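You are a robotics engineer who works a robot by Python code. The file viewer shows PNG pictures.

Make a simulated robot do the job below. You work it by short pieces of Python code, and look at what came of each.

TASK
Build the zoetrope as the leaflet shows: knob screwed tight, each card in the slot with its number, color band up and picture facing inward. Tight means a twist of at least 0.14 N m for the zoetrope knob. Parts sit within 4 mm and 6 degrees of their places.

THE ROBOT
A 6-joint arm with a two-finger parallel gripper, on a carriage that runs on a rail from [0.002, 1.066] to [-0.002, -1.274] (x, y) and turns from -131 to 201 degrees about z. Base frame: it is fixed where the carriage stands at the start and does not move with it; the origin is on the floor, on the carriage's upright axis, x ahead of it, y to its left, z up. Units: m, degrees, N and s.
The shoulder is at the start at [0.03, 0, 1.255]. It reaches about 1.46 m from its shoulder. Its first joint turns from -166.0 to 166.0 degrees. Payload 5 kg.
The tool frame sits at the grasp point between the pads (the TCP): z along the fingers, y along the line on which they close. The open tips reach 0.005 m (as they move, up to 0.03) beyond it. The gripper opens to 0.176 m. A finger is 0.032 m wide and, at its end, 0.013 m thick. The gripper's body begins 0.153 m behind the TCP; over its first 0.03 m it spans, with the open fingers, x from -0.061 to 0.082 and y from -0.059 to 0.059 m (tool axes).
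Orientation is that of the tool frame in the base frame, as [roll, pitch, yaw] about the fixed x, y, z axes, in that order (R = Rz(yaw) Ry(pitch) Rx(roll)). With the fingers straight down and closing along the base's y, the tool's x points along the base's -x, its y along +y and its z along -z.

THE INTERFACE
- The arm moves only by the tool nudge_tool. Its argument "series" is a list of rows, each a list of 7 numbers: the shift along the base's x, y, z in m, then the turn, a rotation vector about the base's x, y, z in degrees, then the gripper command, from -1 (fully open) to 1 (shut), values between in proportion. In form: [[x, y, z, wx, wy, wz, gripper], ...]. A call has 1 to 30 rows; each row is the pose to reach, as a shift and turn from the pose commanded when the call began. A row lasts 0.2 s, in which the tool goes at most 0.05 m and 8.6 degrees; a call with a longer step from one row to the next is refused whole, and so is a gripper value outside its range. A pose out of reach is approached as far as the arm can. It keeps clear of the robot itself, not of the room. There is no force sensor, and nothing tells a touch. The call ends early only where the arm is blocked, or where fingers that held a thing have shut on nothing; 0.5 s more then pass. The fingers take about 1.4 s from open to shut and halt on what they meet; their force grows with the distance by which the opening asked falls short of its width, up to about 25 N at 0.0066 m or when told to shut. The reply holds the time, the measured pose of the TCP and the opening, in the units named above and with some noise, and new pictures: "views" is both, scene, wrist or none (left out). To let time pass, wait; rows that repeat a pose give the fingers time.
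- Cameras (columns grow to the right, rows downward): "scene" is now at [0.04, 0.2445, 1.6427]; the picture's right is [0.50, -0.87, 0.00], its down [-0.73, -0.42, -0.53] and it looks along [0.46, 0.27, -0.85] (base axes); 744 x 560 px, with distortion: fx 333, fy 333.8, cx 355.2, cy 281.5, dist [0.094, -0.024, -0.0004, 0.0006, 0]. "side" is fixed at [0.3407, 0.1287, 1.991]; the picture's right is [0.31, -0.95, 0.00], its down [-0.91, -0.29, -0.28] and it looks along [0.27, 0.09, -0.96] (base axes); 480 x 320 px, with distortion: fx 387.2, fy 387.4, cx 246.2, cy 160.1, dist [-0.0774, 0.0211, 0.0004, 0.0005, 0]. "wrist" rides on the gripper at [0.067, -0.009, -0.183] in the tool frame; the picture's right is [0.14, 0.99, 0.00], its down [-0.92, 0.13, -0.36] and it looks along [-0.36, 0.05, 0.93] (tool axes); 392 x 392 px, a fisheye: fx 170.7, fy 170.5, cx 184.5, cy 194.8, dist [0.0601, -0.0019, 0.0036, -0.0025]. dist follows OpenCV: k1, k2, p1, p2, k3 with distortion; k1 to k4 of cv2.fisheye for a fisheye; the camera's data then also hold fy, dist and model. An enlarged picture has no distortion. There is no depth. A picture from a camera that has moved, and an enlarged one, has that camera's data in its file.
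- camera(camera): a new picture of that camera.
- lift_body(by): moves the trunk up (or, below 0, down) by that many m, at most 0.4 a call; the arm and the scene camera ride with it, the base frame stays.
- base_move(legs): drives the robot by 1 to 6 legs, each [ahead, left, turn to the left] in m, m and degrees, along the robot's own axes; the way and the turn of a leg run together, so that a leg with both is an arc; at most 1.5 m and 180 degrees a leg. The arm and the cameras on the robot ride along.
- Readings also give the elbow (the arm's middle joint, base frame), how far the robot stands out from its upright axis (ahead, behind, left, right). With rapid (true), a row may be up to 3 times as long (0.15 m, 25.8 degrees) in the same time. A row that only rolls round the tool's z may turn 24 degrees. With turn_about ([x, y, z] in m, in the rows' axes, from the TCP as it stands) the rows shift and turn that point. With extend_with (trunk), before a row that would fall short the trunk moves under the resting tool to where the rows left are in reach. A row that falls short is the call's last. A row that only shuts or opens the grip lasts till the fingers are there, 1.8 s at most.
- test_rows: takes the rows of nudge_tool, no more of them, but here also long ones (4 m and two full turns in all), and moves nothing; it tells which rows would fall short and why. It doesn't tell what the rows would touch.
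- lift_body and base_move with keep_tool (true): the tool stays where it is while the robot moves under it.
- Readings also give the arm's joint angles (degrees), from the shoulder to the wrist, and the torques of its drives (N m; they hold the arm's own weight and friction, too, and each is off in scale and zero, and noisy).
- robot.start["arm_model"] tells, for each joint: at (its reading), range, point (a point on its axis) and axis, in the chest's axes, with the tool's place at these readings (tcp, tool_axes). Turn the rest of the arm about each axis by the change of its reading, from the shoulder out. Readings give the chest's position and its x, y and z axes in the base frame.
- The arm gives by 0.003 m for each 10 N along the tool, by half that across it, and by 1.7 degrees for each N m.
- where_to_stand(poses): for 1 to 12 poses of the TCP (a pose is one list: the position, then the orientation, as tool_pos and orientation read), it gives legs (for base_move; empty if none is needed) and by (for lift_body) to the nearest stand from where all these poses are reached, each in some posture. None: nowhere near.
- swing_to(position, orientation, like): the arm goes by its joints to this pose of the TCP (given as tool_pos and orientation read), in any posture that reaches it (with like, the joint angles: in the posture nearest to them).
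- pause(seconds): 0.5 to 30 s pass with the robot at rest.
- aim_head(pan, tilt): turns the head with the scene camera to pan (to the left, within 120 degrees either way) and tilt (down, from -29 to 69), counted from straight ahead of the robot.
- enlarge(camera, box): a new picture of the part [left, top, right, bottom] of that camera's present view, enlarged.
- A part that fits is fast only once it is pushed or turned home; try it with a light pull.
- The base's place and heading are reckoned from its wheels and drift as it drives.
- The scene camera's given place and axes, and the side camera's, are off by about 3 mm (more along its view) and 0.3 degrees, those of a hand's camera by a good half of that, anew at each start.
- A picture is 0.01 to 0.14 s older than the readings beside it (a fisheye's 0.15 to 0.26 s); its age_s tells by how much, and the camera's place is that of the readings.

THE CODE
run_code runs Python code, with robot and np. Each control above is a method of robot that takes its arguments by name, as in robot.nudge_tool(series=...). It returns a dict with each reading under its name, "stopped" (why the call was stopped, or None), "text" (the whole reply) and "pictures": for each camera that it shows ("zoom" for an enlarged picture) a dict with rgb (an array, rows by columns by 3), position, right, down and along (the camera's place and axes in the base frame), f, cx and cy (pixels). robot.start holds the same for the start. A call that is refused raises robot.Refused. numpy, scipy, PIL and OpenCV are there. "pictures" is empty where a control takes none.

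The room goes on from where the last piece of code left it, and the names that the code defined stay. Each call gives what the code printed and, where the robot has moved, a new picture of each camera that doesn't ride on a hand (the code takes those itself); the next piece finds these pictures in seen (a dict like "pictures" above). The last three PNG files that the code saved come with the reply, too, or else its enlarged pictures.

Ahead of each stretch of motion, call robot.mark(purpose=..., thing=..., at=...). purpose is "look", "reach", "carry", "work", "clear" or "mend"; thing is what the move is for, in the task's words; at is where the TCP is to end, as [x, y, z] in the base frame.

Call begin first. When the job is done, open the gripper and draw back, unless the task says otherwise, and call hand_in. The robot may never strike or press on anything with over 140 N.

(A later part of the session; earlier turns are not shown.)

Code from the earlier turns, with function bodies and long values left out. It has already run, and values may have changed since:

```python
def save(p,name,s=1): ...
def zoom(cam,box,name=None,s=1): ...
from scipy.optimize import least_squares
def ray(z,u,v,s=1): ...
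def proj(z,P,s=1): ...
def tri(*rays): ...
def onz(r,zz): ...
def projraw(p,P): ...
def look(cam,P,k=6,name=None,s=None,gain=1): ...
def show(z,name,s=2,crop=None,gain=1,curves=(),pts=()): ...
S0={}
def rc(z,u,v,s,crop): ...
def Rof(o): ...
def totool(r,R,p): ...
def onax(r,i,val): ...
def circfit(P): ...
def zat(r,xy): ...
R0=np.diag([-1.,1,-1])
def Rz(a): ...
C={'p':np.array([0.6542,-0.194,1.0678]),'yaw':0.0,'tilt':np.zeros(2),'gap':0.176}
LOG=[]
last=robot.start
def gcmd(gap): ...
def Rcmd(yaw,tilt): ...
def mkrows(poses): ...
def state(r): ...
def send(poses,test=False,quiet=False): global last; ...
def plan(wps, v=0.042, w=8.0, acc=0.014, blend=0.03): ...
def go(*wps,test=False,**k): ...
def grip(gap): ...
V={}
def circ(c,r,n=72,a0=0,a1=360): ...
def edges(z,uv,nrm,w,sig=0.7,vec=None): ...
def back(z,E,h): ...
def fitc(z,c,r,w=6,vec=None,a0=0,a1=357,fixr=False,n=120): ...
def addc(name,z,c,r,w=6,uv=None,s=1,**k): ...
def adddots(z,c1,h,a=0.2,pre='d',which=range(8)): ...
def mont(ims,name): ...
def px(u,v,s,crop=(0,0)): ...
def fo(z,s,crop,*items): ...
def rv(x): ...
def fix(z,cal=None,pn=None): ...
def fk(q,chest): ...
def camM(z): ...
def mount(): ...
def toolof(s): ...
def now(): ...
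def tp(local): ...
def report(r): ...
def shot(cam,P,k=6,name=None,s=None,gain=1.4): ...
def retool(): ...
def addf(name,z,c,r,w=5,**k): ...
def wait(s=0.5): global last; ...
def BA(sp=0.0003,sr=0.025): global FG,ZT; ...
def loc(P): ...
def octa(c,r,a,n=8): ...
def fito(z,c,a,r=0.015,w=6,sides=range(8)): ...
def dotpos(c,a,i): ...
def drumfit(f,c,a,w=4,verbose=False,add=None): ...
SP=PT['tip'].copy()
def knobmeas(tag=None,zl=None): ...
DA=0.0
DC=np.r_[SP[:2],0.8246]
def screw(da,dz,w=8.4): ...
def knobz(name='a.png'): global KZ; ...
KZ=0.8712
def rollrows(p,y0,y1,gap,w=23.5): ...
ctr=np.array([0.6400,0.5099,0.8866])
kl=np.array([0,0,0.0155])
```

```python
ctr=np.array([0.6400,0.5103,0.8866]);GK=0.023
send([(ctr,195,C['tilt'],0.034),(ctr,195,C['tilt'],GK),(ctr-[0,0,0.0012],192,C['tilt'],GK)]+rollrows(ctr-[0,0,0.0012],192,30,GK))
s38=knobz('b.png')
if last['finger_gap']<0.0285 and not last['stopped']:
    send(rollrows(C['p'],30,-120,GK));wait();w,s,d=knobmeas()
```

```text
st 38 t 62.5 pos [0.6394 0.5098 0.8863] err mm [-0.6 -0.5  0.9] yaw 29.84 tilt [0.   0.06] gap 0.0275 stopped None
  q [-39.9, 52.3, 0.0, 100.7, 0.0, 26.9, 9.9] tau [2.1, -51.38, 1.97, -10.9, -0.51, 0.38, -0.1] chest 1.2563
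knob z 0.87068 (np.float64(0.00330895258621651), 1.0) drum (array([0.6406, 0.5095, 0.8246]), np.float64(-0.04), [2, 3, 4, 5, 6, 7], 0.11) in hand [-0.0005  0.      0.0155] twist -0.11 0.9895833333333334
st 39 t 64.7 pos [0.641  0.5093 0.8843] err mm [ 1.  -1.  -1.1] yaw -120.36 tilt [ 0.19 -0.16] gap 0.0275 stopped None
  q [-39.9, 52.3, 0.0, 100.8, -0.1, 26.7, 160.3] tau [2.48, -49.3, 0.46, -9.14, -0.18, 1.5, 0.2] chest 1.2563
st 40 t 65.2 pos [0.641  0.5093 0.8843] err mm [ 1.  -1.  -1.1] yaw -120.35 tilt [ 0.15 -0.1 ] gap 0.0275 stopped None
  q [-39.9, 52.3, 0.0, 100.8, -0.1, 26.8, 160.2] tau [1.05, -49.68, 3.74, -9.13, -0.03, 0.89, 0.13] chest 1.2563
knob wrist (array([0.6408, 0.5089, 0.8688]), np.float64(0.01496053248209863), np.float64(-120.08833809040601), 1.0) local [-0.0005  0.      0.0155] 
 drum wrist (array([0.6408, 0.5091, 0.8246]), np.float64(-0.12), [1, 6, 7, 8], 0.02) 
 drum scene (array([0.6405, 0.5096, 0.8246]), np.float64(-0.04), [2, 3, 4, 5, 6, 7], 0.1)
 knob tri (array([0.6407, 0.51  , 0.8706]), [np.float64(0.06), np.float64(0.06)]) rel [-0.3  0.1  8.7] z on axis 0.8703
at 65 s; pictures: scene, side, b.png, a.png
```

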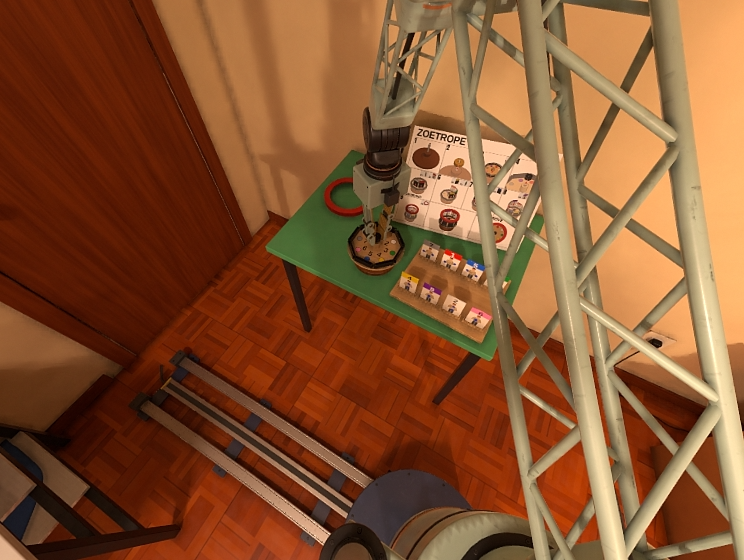

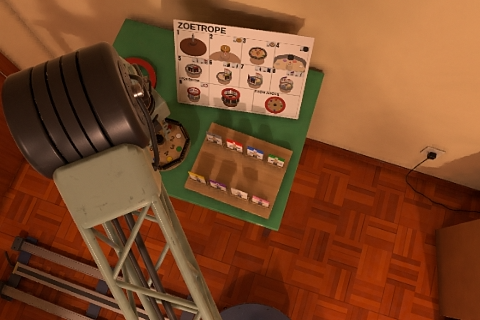

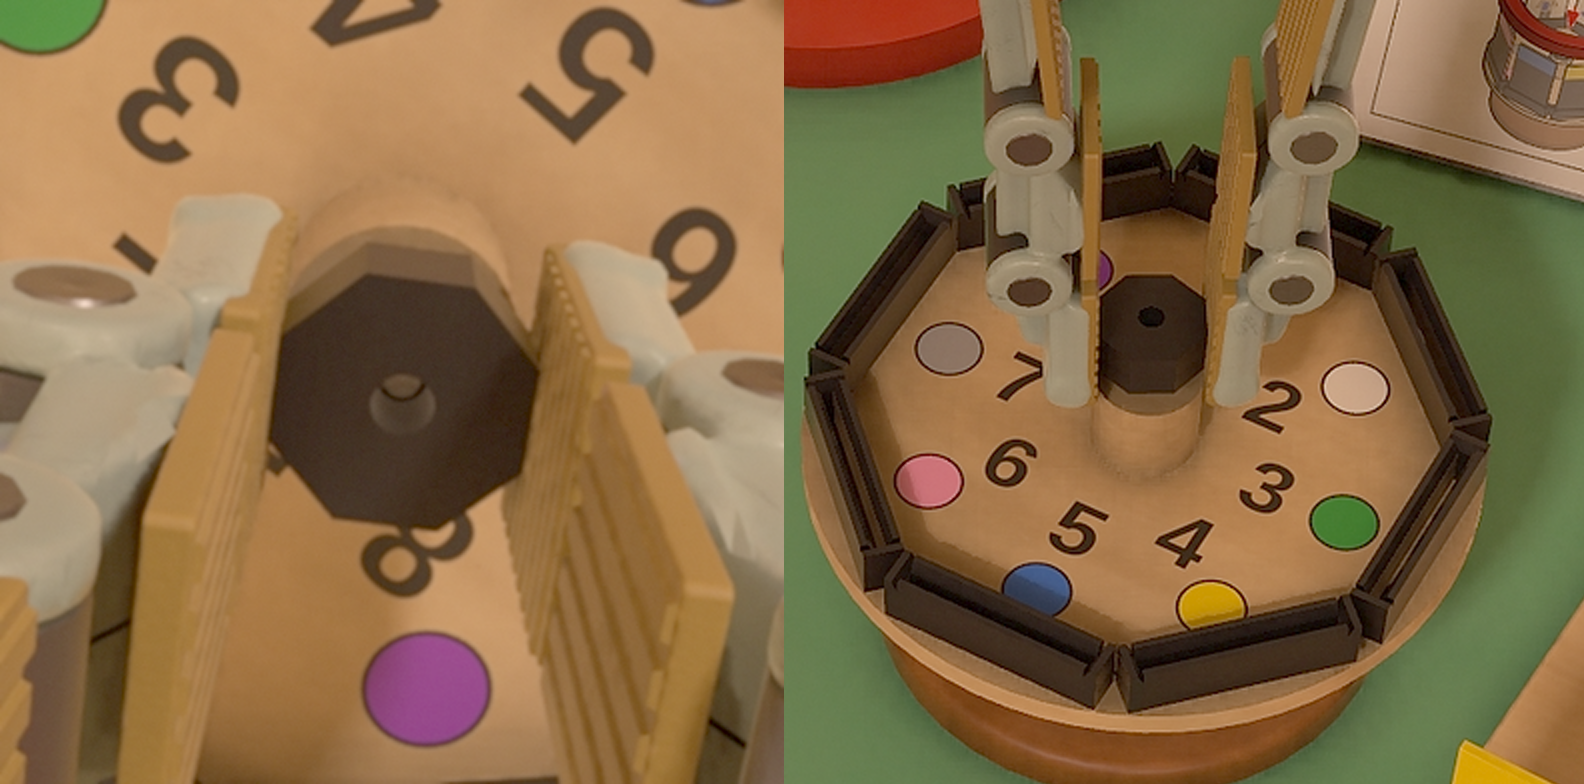

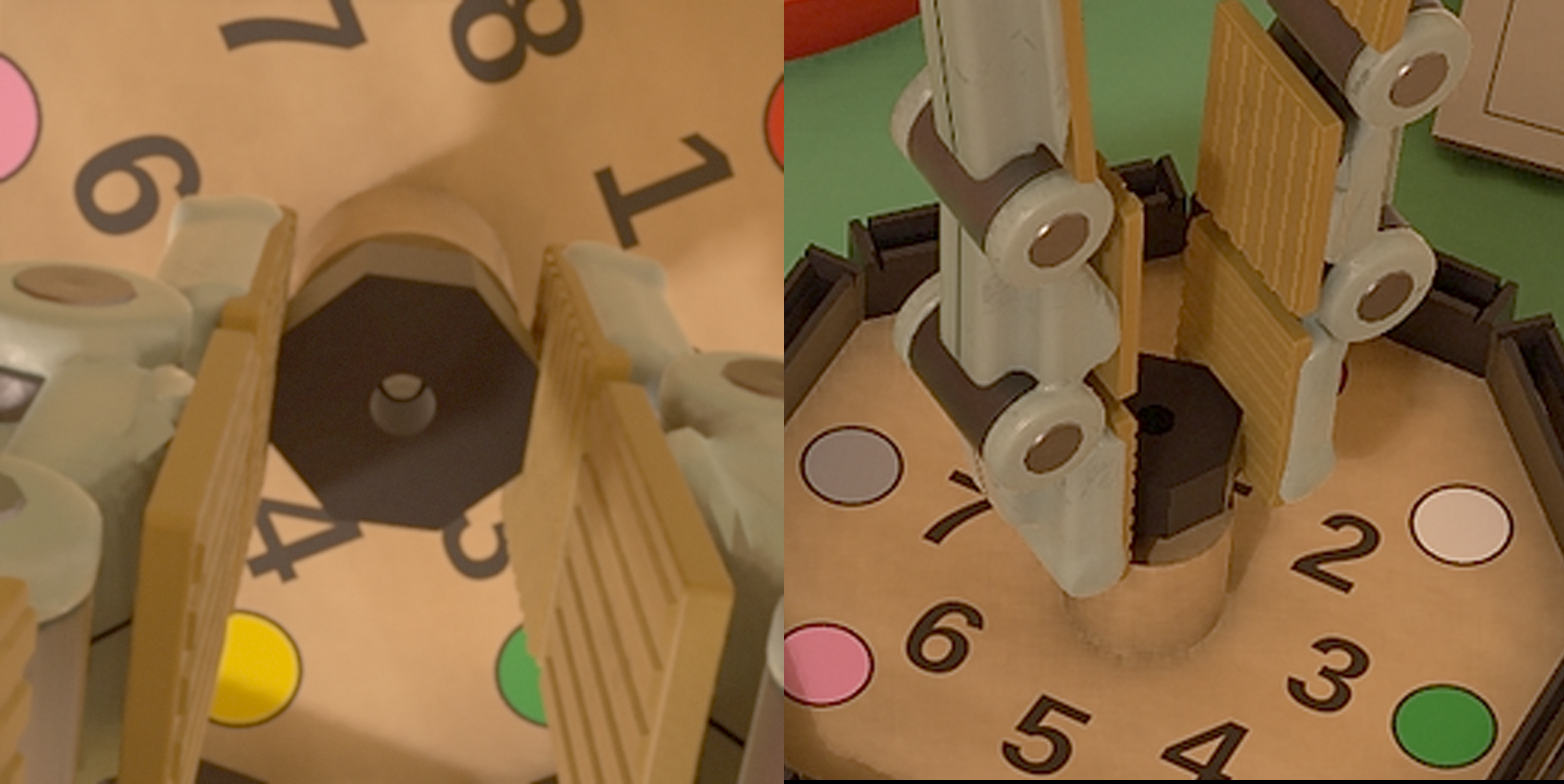

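```python
def chk(name='a.png'):
    global KZ
    s=shot('scene',[*SP[:2],0.85],6);fs=fix(s);w=shot('wrist',tp(kl),6);p,R=now();M=R@R0.T;yaw=np.degrees(np.arctan2(M[1,0],M[0,0]))
    h=fitc(fs,[*SP[:2],KZ-0.0004],0.0033,2.5,vec=(1,1,1))
    if h[2]>0.7 and abs(h[1]-0.0033)<0.0003: KZ=zat(ray(fs,*proj(fs,h[0])),SP[:2])
    o=fito(fix(w),tp(kl),yaw,w=6);dr=drumfit(fs,DC,DA,3)
    print(' knob z',round(KZ,5),'drum',dr,'twist',round(o[2]-yaw,2),round(o[3],2))
    mont([show(fix(w),None,2,gain=1.8),show(fs,None,2,crop=[180,100,580,492],gain=1.6)],name)
    return dr is not None and abs(dr[1]-DA)<0.6 and abs(o[2]-yaw)<0.8 and o[3]>0.8 and last['finger_gap']<0.0285 and not last['stopped']
def rewind(z):
    p=np.r_[ctr[:2],z]
    send([(C['p'],C['yaw'],C['tilt'],0.039),(p,C['yaw']+6,C['tilt'],0.039)]+rollrows(p,C['yaw']+6,195,0.039)+[(p,195,C['tilt'],0.034),(p,195,C['tilt'],GK)],quiet=True)
def stroke(ys):
    p=C['p']-[0,0,0.0007];pre=[(p,192,C['tilt'],GK)];y0=192
    for y in ys:
        send(pre+rollrows(p,y0,y,GK));pre=[];y0=y
        if not chk(): return False
    return True
KZ=0.8703;ctr=np.array([0.6401,0.5104,0.8866])
rewind(0.8857);free=stroke([30,-120])
if free: rewind(0.8848);free=stroke([30,-120])
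print(free)
```

```text
st 42 t 73.4 pos [0.6404 0.5092 0.8871] err mm [ 0.3 -1.2  2.1] yaw 29.60 tilt [-0.   -0.11] gap 0.0275 stopped None
  q [-39.9, 52.2, 0.0, 100.7, -0.2, 27.0, 10.5] tau [-0.7, -49.22, -0.14, -8.03, -0.12, -0.01, 0.32] chest 1.2563
 knob z 0.87005 drum (array([0.6409, 0.5094, 0.8246]), np.float64(-0.05), [2, 3, 4, 5, 6, 7], 0.11) twist -0.02 0.98
st 43 t 75.4 pos [0.6407 0.5093 0.8859] err mm [ 0.6 -1.1  0.9] yaw -120.20 tilt [ 0.12 -0.28] gap 0.0275 stopped None
  q [-39.9, 52.3, 0.0, 100.7, -0.4, 26.9, 160.4] tau [1.91, -46.9, 2.04, -10.58, -0.04, -0.11, 0.33] chest 1.2563
 knob z 0.86974 drum (array([0.6411, 0.5091, 0.8246]), np.float64(-0.06), [2, 3, 4, 5, 6, 7], 0.12) twist 0.07 1.0
st 45 t 83.4 pos [0.64   0.51   0.8848] err mm [-0.1 -0.4  0.7] yaw 30.10 tilt [-0.09  0.01] gap 0.0275 stopped None
  q [-39.9, 52.4, 0.0, 100.7, -0.2, 26.9, 9.9] tau [0.92, -51.95, 2.08, -9.03, -0.05, 0.12, 0.22] chest 1.2563
 knob z 0.86884 drum (array([0.6405, 0.5096, 0.8246]), np.float64(-0.04), [2, 3, 4, 5, 6, 7], 0.09) twist -0.32 0.97
st 46 t 85.9 pos [0.6408 0.5085 0.8836] err mm [ 0.7 -1.9 -0.5] yaw -119.91 tilt [0.19 0.13] gap 0.0275 stopped None
  q [-39.8, 52.5, 0.0, 100.5, 0.3, 27.1, 159.5] tau [-0.92, -50.47, 0.55, -8.87, -0.2, -0.47, 0.17] chest 1.2563
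 knob z 0.86853 drum (array([0.6407, 0.5095, 0.8246]), np.float64(-0.04), [2, 3, 4, 5, 6, 7], 0.1) twist -0.05 1.0
True
at 86 s; pictures: scene, side, a.png
```

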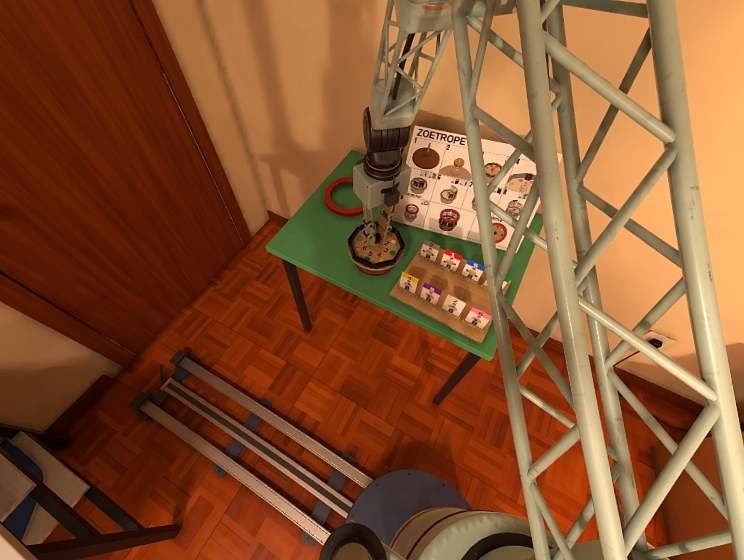

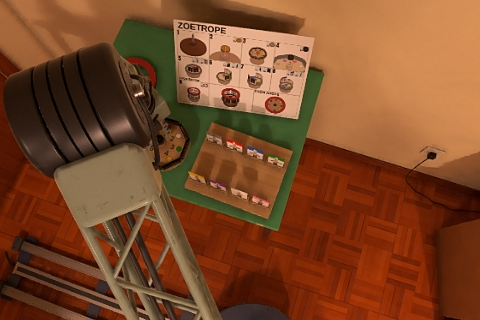

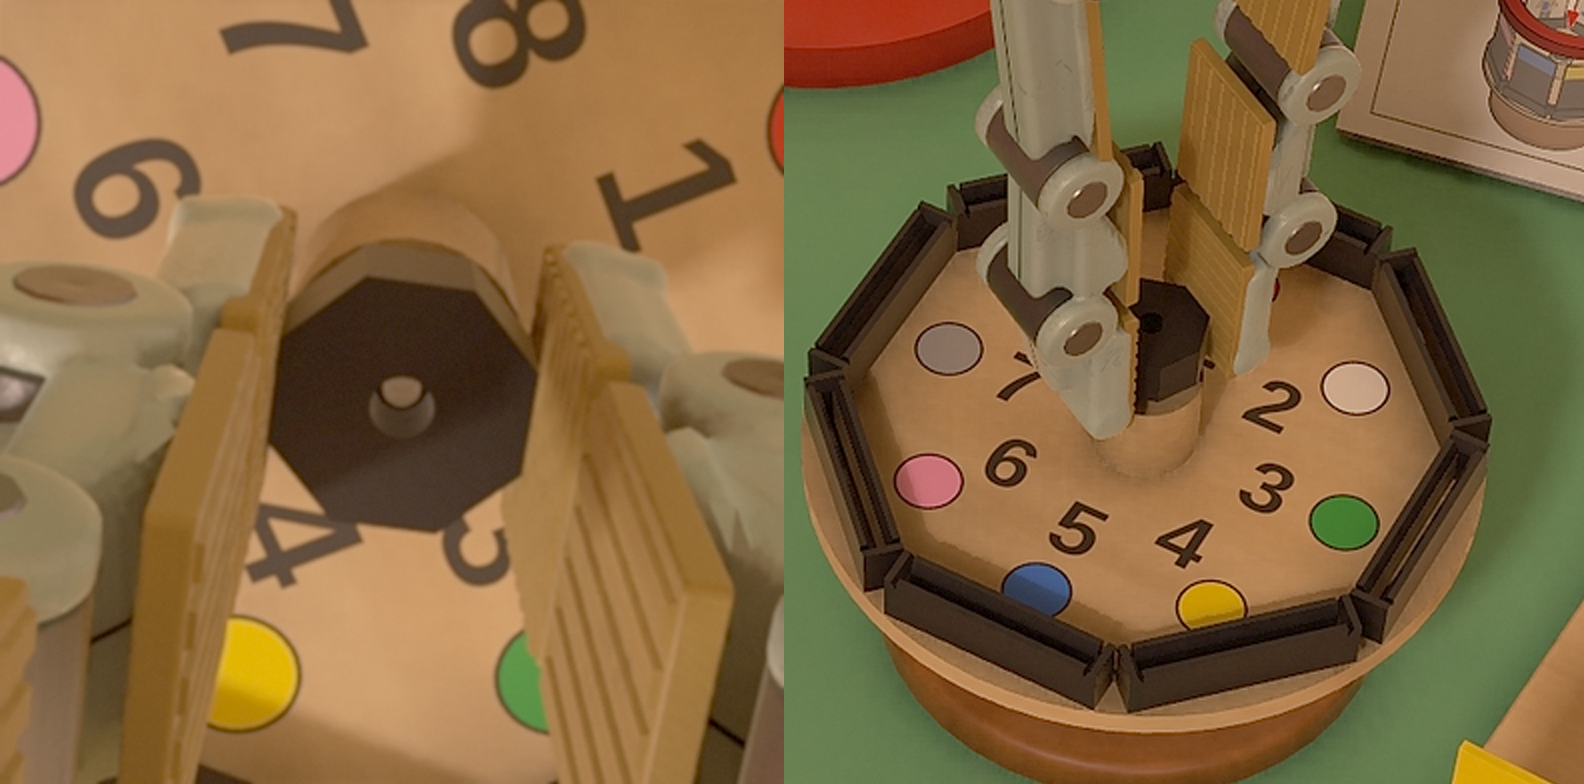

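```python
rewind(0.884);free=stroke([124,54,-16,-70,-120])
print(free)
```

```text
st 48 t 93.6 pos [0.6404 0.5096 0.8849] err mm [ 0.3 -0.8  1.6] yaw 124.05 tilt [-0.15  0.03] gap 0.0275 stopped None
  q [-39.9, 52.4, 0.0, 100.5, -0.1, 27.2, -84.0] tau [-0.13, -47.94, 1.69, -7.0, -0.01, -0.09, -0.2] chest 1.2563
 knob z 0.86853 drum (array([0.6408, 0.5095, 0.8246]), np.float64(-0.05), [1, 2, 3, 4, 5, 6, 7], 0.11) twist -0.25 1.0
st 49 t 94.8 pos [0.6416 0.5111 0.8836] err mm [1.5 0.7 0.3] yaw 54.06 tilt [ 0.22 -0.09] gap 0.0275 stopped None
  q [-39.9, 52.4, 0.0, 100.7, 0.1, 26.6, -14.3] tau [0.61, -48.73, 0.65, -7.58, 0.05, 1.05, -0.01] chest 1.2563
 knob z 0.86842 drum (array([0.641 , 0.5092, 0.8246]), np.float64(-0.07), [2, 3, 4, 5, 6, 7], 0.11) twist -0.25 1.0
st 50 t 96.2 pos [0.6395 0.5102 0.8835] err mm [-0.6 -0.2  0.2] yaw -15.93 tilt [ 0.04 -0.03] gap 0.0295 stopped None
  q [-40.0, 52.3, 0.0, 100.8, -0.2, 26.7, 56.1] tau [2.16, -50.42, 1.02, -8.64, -0.26, -0.19, 0.65] chest 1.2563
 knob z 0.86842 drum (array([0.6409, 0.5094, 0.8246]), np.float64(-0.05), [2, 3, 4, 5, 6, 7], 0.09) twist -15.66 0.94
False
at 96 s; pictures: scene, side, a.png
```

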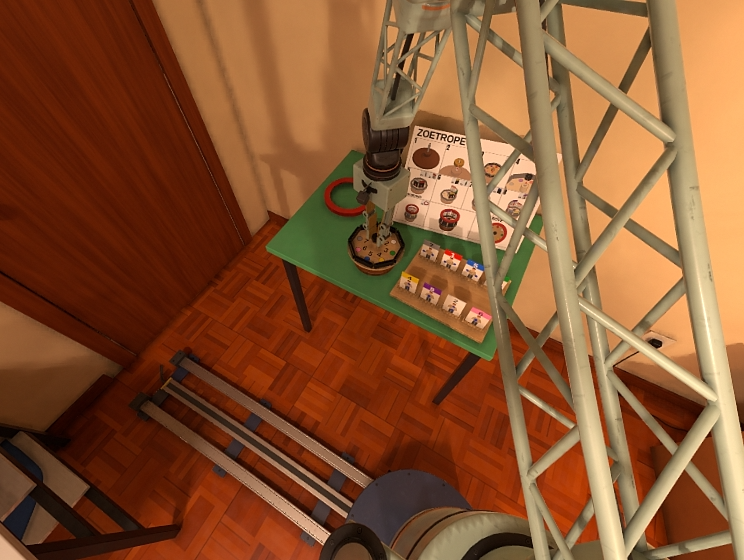

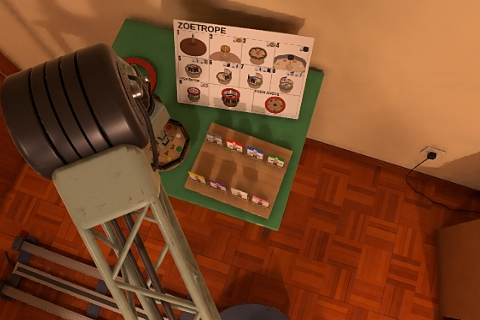

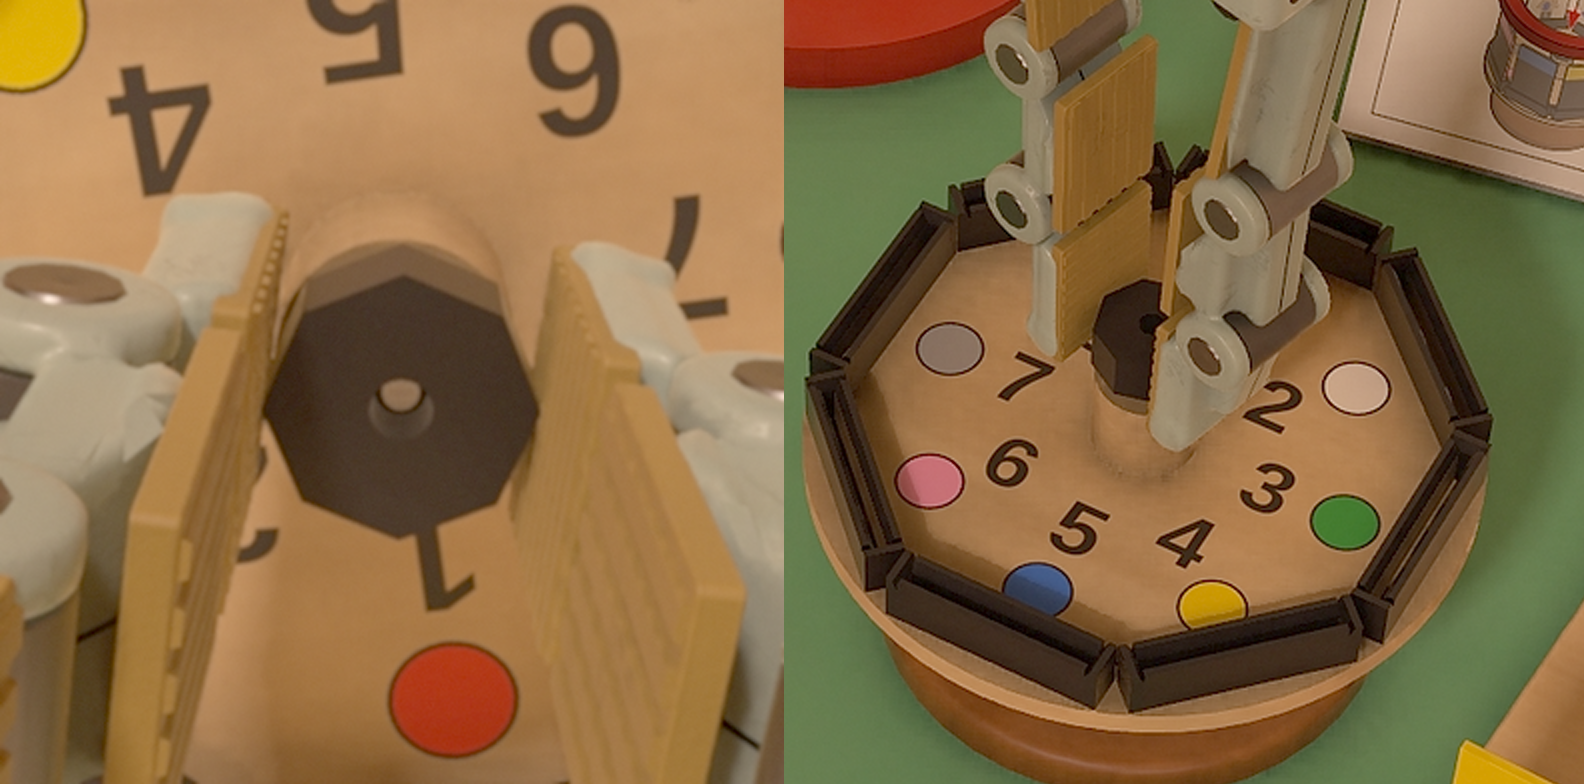

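```python
base=[l[1]['joint torques'][6] for l in LOG[:-1]];print('idle',np.mean(base),np.std(base))
wait();wait();chk('c.png')
V['rkL']=shot('scene',[0.64,0.33,0.8],6);V['rkR']=shot('scene',[0.63,0.19,0.8],6);V['rkD']=shot('side',[0.64,0.26,0.8],3.4)
show(V['rkR'],'a.png',2,gain=1.4)
mont([show(V['1r84'],None,2,gain=1.4),show(V['1r17'],None,2,gain=1.4)],'b.png')
```

```text
idle 0.09612244897959184 0.1560326539153906
st 51 t 96.7 pos [0.64   0.5109 0.8837] err mm [-0.1  0.5  0.4] yaw -16.02 tilt [0.16 0.04] gap 0.0295 stopped None
  q [-39.9, 52.4, 0.0, 100.7, 0.2, 26.8, 55.8] tau [0.94, -51.49, 2.45, -9.13, -0.18, 0.32, 0.36] chest 1.2563
st 52 t 97.2 pos [0.6401 0.5109 0.8837] err mm [-0.   0.5  0.4] yaw -16.01 tilt [0.15 0.01] gap 0.0295 stopped None
  q [-39.9, 52.4, 0.0, 100.7, 0.1, 26.8, 55.9] tau [1.89, -51.6, 0.29, -8.22, -0.21, 0.41, 0.05] chest 1.2563
 knob z 0.86842 drum (array([0.6408, 0.5093, 0.8246]), np.float64(-0.05), [2, 3, 4, 5, 6, 7], 0.1) twist -15.44 0.96
at 97 s; pictures: scene, side, c.png, a.png, b.png
```

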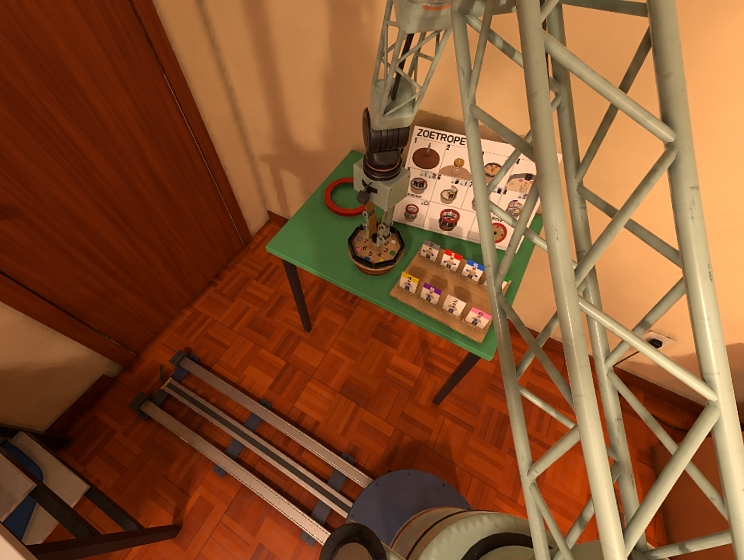

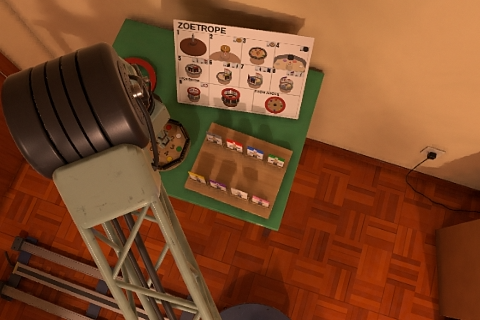

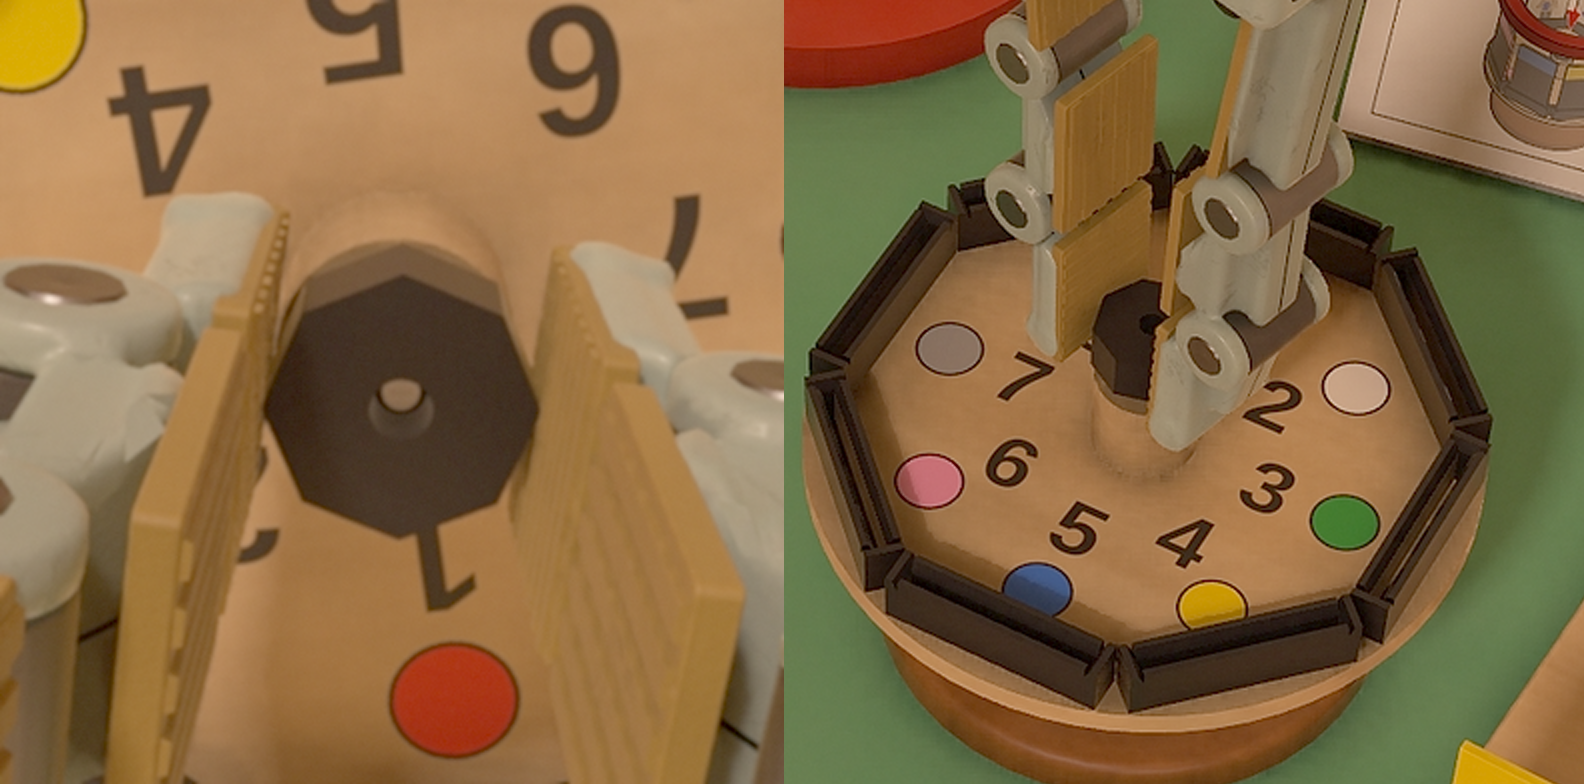

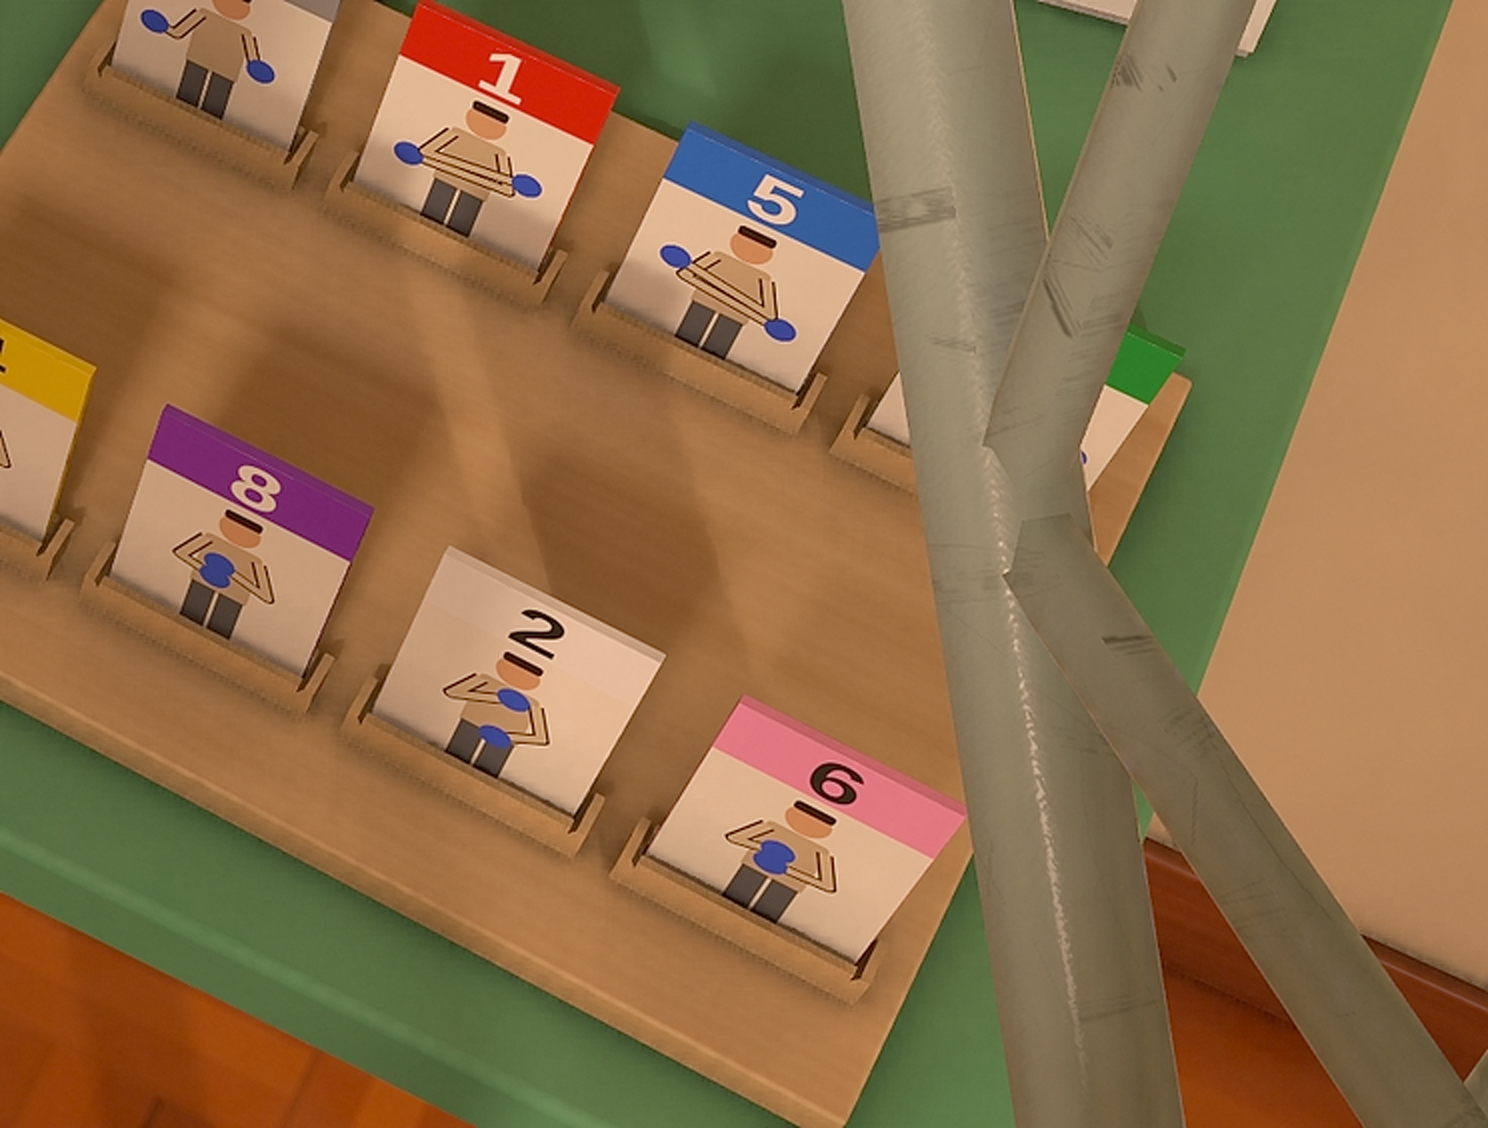

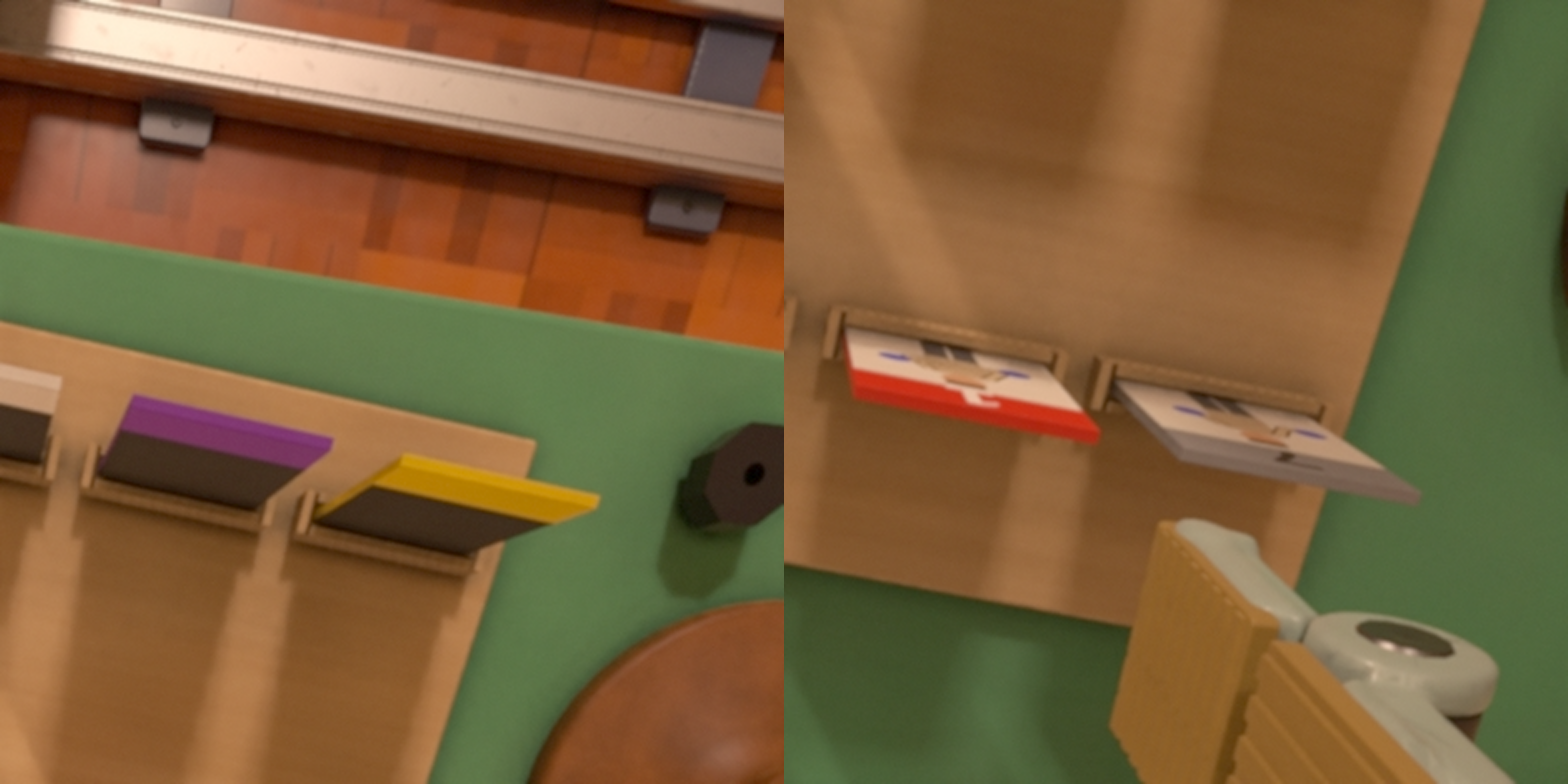

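```python
L=fix(S0['rackL','scene']);w17=fix(V['1r17']);w84=fix(V['1r84'])
for n,w,a,b,c,d in [(1,w17,(939,274),(1097-784,442),(1136,363),(856-784,399)),(7,w17,(685,157),(1418-784,504),(873,241),(1181-784,461)),(4,w84,(423,540),(597,506),(620,637),(402,466)),(8,w84,(687,676),(330,449),(893,776),(133,406))]:
    p,e=tri(ray(L,*a,2),ray(w,*b,2));q,e2=tri(ray(L,*c,2),ray(w,*d,2));print(n,p,q,e[0],e2[0],np.linalg.norm(p-q),np.degrees(np.arctan2(*(p-q)[1::-1]))-90)
print('rack top',tri(ray(L,267,807,2),ray(w84,536,439,2)),tri(ray(L,267,807,2),ray(fix(V['2stand']),82,163,2.5)))
p=tri(ray(L,267,807,2),ray(fix(V['2stand']),82,163,2.5))[0];print(zat(ray(L,267,828,2),p[:2]))
print('thick',onz(ray(w84,136,395,2),0.856)-onz(ray(w84,133,406,2),0.856))
show(V['2r17'],'a.png',2.5,gain=1.4);show(V['2r84'],'b.png',2.5,gain=1.4);
```

```text
1 [0.7108 0.313  0.8538] [0.7087 0.2611 0.8538] 0.01 0.16 0.05191403645620906 -2.273505236316794
7 [0.7144 0.3831 0.8539] [0.7123 0.3312 0.8541] 0.32 0.09 0.05186596084538796 -2.358015039314182
4 [0.574  0.3898 0.8556] [0.5719 0.3381 0.8556] 0.01 0.1 0.051700201557570435 -2.290091842184978
8 [0.5704 0.32   0.8543] [0.5681 0.2685 0.8554] 0.31 0.02 0.051550447508893274 -2.598628500573085
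rack top (array([0.5387, 0.4051, 0.7694]), [np.float64(0.27), np.float64(0.27)]) (array([0.539 , 0.4054, 0.7691]), [np.float64(0.03), np.float64(0.03)])
0.758803216803493
thick [-0.0024  0.0003  0.    ]
at 97 s; pictures: a.png, b.png
```

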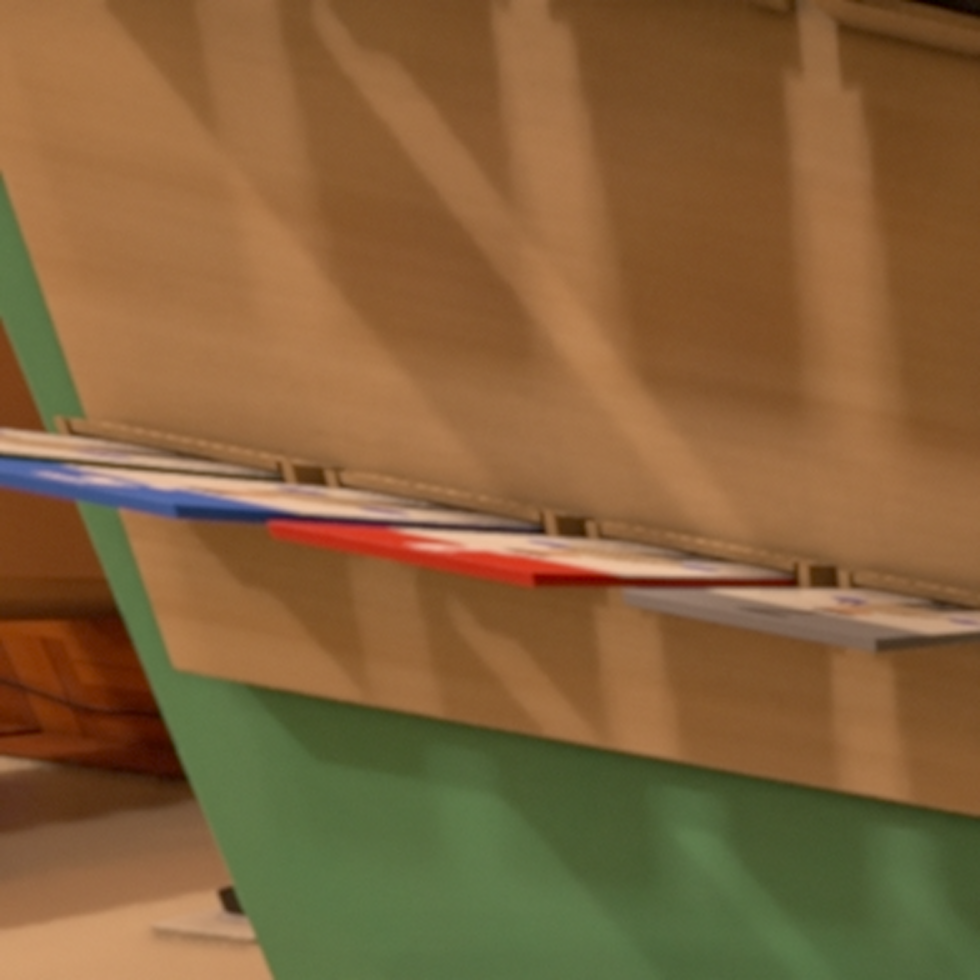

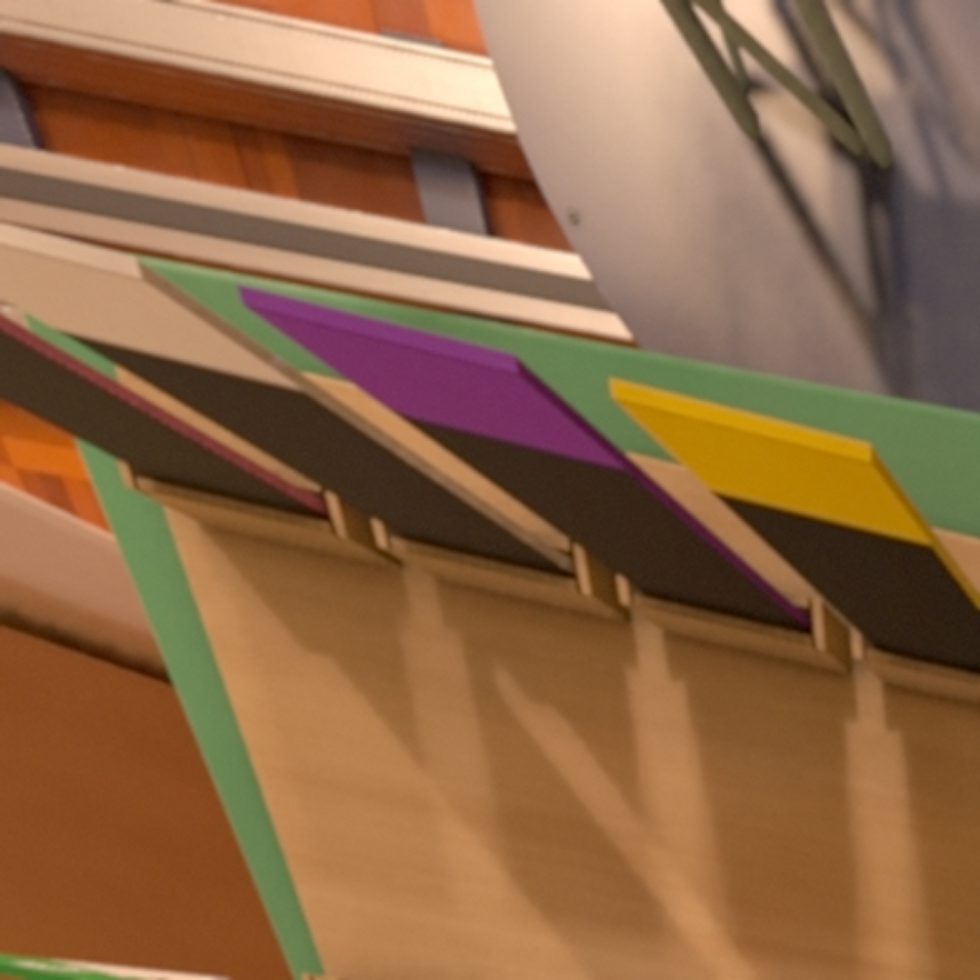

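```python
CW,CH,CT=0.052,0.085,0.003
# card frame: origin top centre, x = back normal (away from picture), y along width, z up
def cardlines(p,R,cam,zr=(0.002,0.060),bottom=False,top=True):
    c=R.T@(cam-p);sx=np.sign(c[0]);L=[]
    for sy in (-1,1):
        sidevis=sy*c[1]>CW/2
        xs=[-sx*CT/2] if sidevis else [sx*CT/2]
        if abs(c[0])<CT/2: xs=[-CT/2,CT/2] if sidevis else []
        for x in xs: L.append((np.array([x,sy*CW/2,-zr[0]]),np.array([x,sy*CW/2,-zr[1]])))
    if top: L.append((np.array([-sx*CT/2,-CW/2+.002,0]),np.array([-sx*CT/2,CW/2-.002,0])))
    if bottom: L.append((np.array([sx*CT/2,-CW/2+.002,-CH]),np.array([sx*CT/2,CW/2-.002,-CH])))
    return L
def cardbox(p,R):
    out=[]
    for x in (-CT/2,CT/2): out.append(np.array([p+R@[x,y*CW/2,z] for y,z in [(-1,0),(1,0),(1,-CH),(-1,-CH),(-1,0)]]))
    return out
def cardfit(fs,p0,R0c,prior,w=4,**k):
    x=np.zeros(6);prior=np.array(prior,float)
    def pose(x): return p0+R0c@x[:3]/1000,R0c@rv(np.radians(x[3:]))
    for ww in (w,max(2,w/2),1.5):
        p,R=pose(x);M=[]
        for f in fs:
            for a,b in cardlines(p,R,f['position'],**k):
                uv=proj(f,p+(a+(b-a)*np.linspace(0,1,20)[:,None])@R.T);tg=uv[-1]-uv[0];nr=np.tile(np.array([tg[1],-tg[0]])/np.linalg.norm(tg),(20,1))
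                E,g,ok=edges(f,uv,nr,ww);M.append((f,a,b,E[ok&(g>2.5)]))
        def res(x):
            p,R=pose(x);o=[]
            for f,a,b,E in M:
                u=proj(f,np.array([p+R@a,p+R@b]));t=u[1]-u[0];t/=np.linalg.norm(t);o+=list((E-u[0])@[t[1],-t[0]])
            return np.r_[o,x/prior]
        s=least_squares(res,x,loss='soft_l1',f_scale=0.5);x=s.x
    return (*pose(x),x,float((abs(s.fun[:-6])<0.7).sum()/(20*len(M))))
RY=-2.7
CARD={1:[0.7083,0.2871],7:[0.7118,0.3572],5:[0.7048,0.2172],3:[0.7013,0.1473],4:[0.5715,0.3640],8:[0.5678,0.2942],2:[0.5643,0.2243],6:[0.5608,0.1544]}
cv=[]
for n in CARD:
    fs=[fix(S0['rackL' if n in(1,7,4,8) else 'rackR','scene']),fix(V['1r'+{1:'17',7:'17',5:'35',3:'35',4:'84',8:'84',2:'62',6:'62'}[n]])]
    p,R,x,q=cardfit(fs,np.r_[CARD[n][:2],0.8545],Rz(RY),[3,3,3,2,3,2]);print(n,p,np.round(x,2),round(q,2));CARD[n]=p;cv+=cardbox(p,R)[:1]
show(fix(V['rkL']),'a.png',2,gain=1.4,curves=cv);
```

```text
1 [0.7083 0.2869 0.8544] [ 0.05 -0.21 -0.14  0.52 -0.5   0.11] 0.91
7 [0.712  0.3571 0.8542] [ 0.17 -0.14 -0.26  0.38 -0.28 -0.04] 0.87
5 [0.7047 0.2169 0.8544] [-0.11 -0.31 -0.1   0.1   0.77 -0.56] 0.83
3 [0.7007 0.147  0.8548] [-0.55 -0.29  0.31  0.35  0.55  0.26] 0.91
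4 [0.5718 0.3641 0.8547] [0.29 0.16 0.23 0.38 0.5  0.21] 0.73
8 [0.5682 0.294  0.8548] [ 0.4  -0.15  0.28  0.34  1.1  -0.01] 0.86
2 [0.5644 0.2242 0.855 ] [ 0.11 -0.12  0.49  0.22 -0.71 -0.19] 0.83
6 [0.5608 0.1541 0.8549] [-0.03 -0.27  0.4   0.23 -0.93 -0.54] 0.8
at 97 s; pictures: a.png
```

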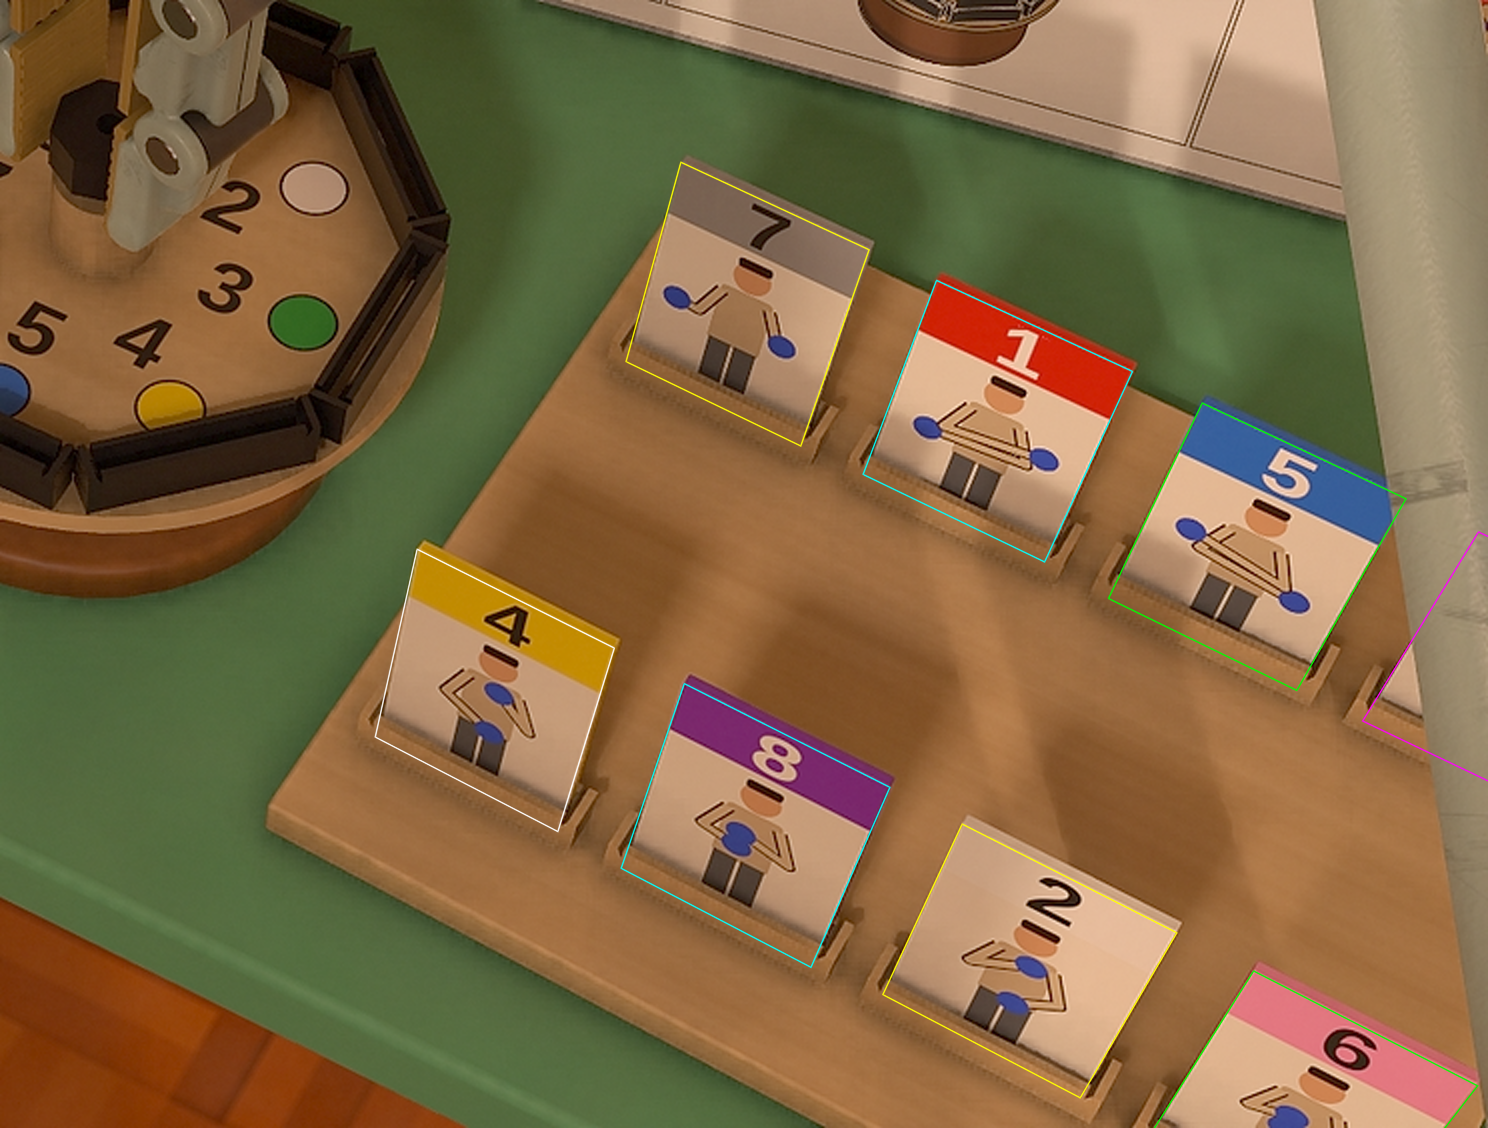

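```python
RY=-2.9;OFF=np.array([0.0007,-0.0008,-0.0002]);GZ=0.8615;GO=0.022
robot.mark(purpose='clear',thing='knob',at=[SP[0],SP[1],0.93])
grip(0.04)
g=np.r_[CARD[1][:2],GZ]
robot.mark(purpose='reach',thing='card 1',at=list(g))
go(dict(p=np.r_[C['p'][:2],0.945],blend=0.03),dict(p=np.r_[g[:2],0.935]-OFF,yaw=90+RY,gap=GO,blend=0.03),dict(p=g-OFF),w=8.4)
wait()
w=shot('wrist',tp([0.02,0,0.04]),6);s=shot('scene',CARD[1]-[0,0,0.03],6)
mont([show(fix(w),None,2,gain=1.5,curves=cardbox(CARD[1],Rz(RY))),show(fix(s),None,2,crop=[180,80,580,472],gain=1.5,curves=cardbox(CARD[1],Rz(RY))[:1])],'a.png')
V['ds']=shot('scene',[*SP[:2],0.85],6);print(drumfit(fix(V['ds']),DC,DA,3));show(V['ds'],'b.png',3,crop=[180,120,580,490],gain=1.8)
V['dk']=shot('wrist',[*SP[:2],0.85],14,'c.png',gain=1.8)
```

```text
st 53 t 98.0 pos [0.6403 0.5094 0.8842] err mm [ 0.2 -1.   0.9] yaw -16.02 tilt [ 0.1  -0.02] gap 0.0395 stopped None
  q [-39.8, 52.4, 0.0, 100.7, 0.0, 26.8, 55.9] tau [0.88, -52.0, -0.57, -7.69, -0.12, 0.07, 0.16] chest 1.2563
st 54 t 102.1 pos [0.7075 0.2889 0.8603] err mm [-0.1  1.3 -1.4] yaw 87.03 tilt [ 0.02 -0.1 ] gap 0.0234 stopped None
  q [-23.0, 51.8, 0.0, 108.8, -0.1, 19.3, -64.1] tau [1.27, -47.88, 1.16, -7.99, -0.33, 0.0, 0.19] chest 1.2563
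st 55 t 102.6 pos [0.7075 0.289  0.8604] err mm [-0.2  1.3 -1.3] yaw 87.00 tilt [ 0.02 -0.14] gap 0.0234 stopped None
  q [-23.0, 51.7, 0.0, 108.9, -0.1, 19.3, -64.0] tau [0.79, -48.72, 1.1, -7.5, -0.09, -0.23, 0.23] chest 1.2563
(array([0.6407, 0.5094, 0.8246]), np.float64(-0.04), [1, 2, 3, 4, 5, 6, 7, 8], 0.1)
at 103 s; pictures: scene, side, a.png, b.png, c.png
```

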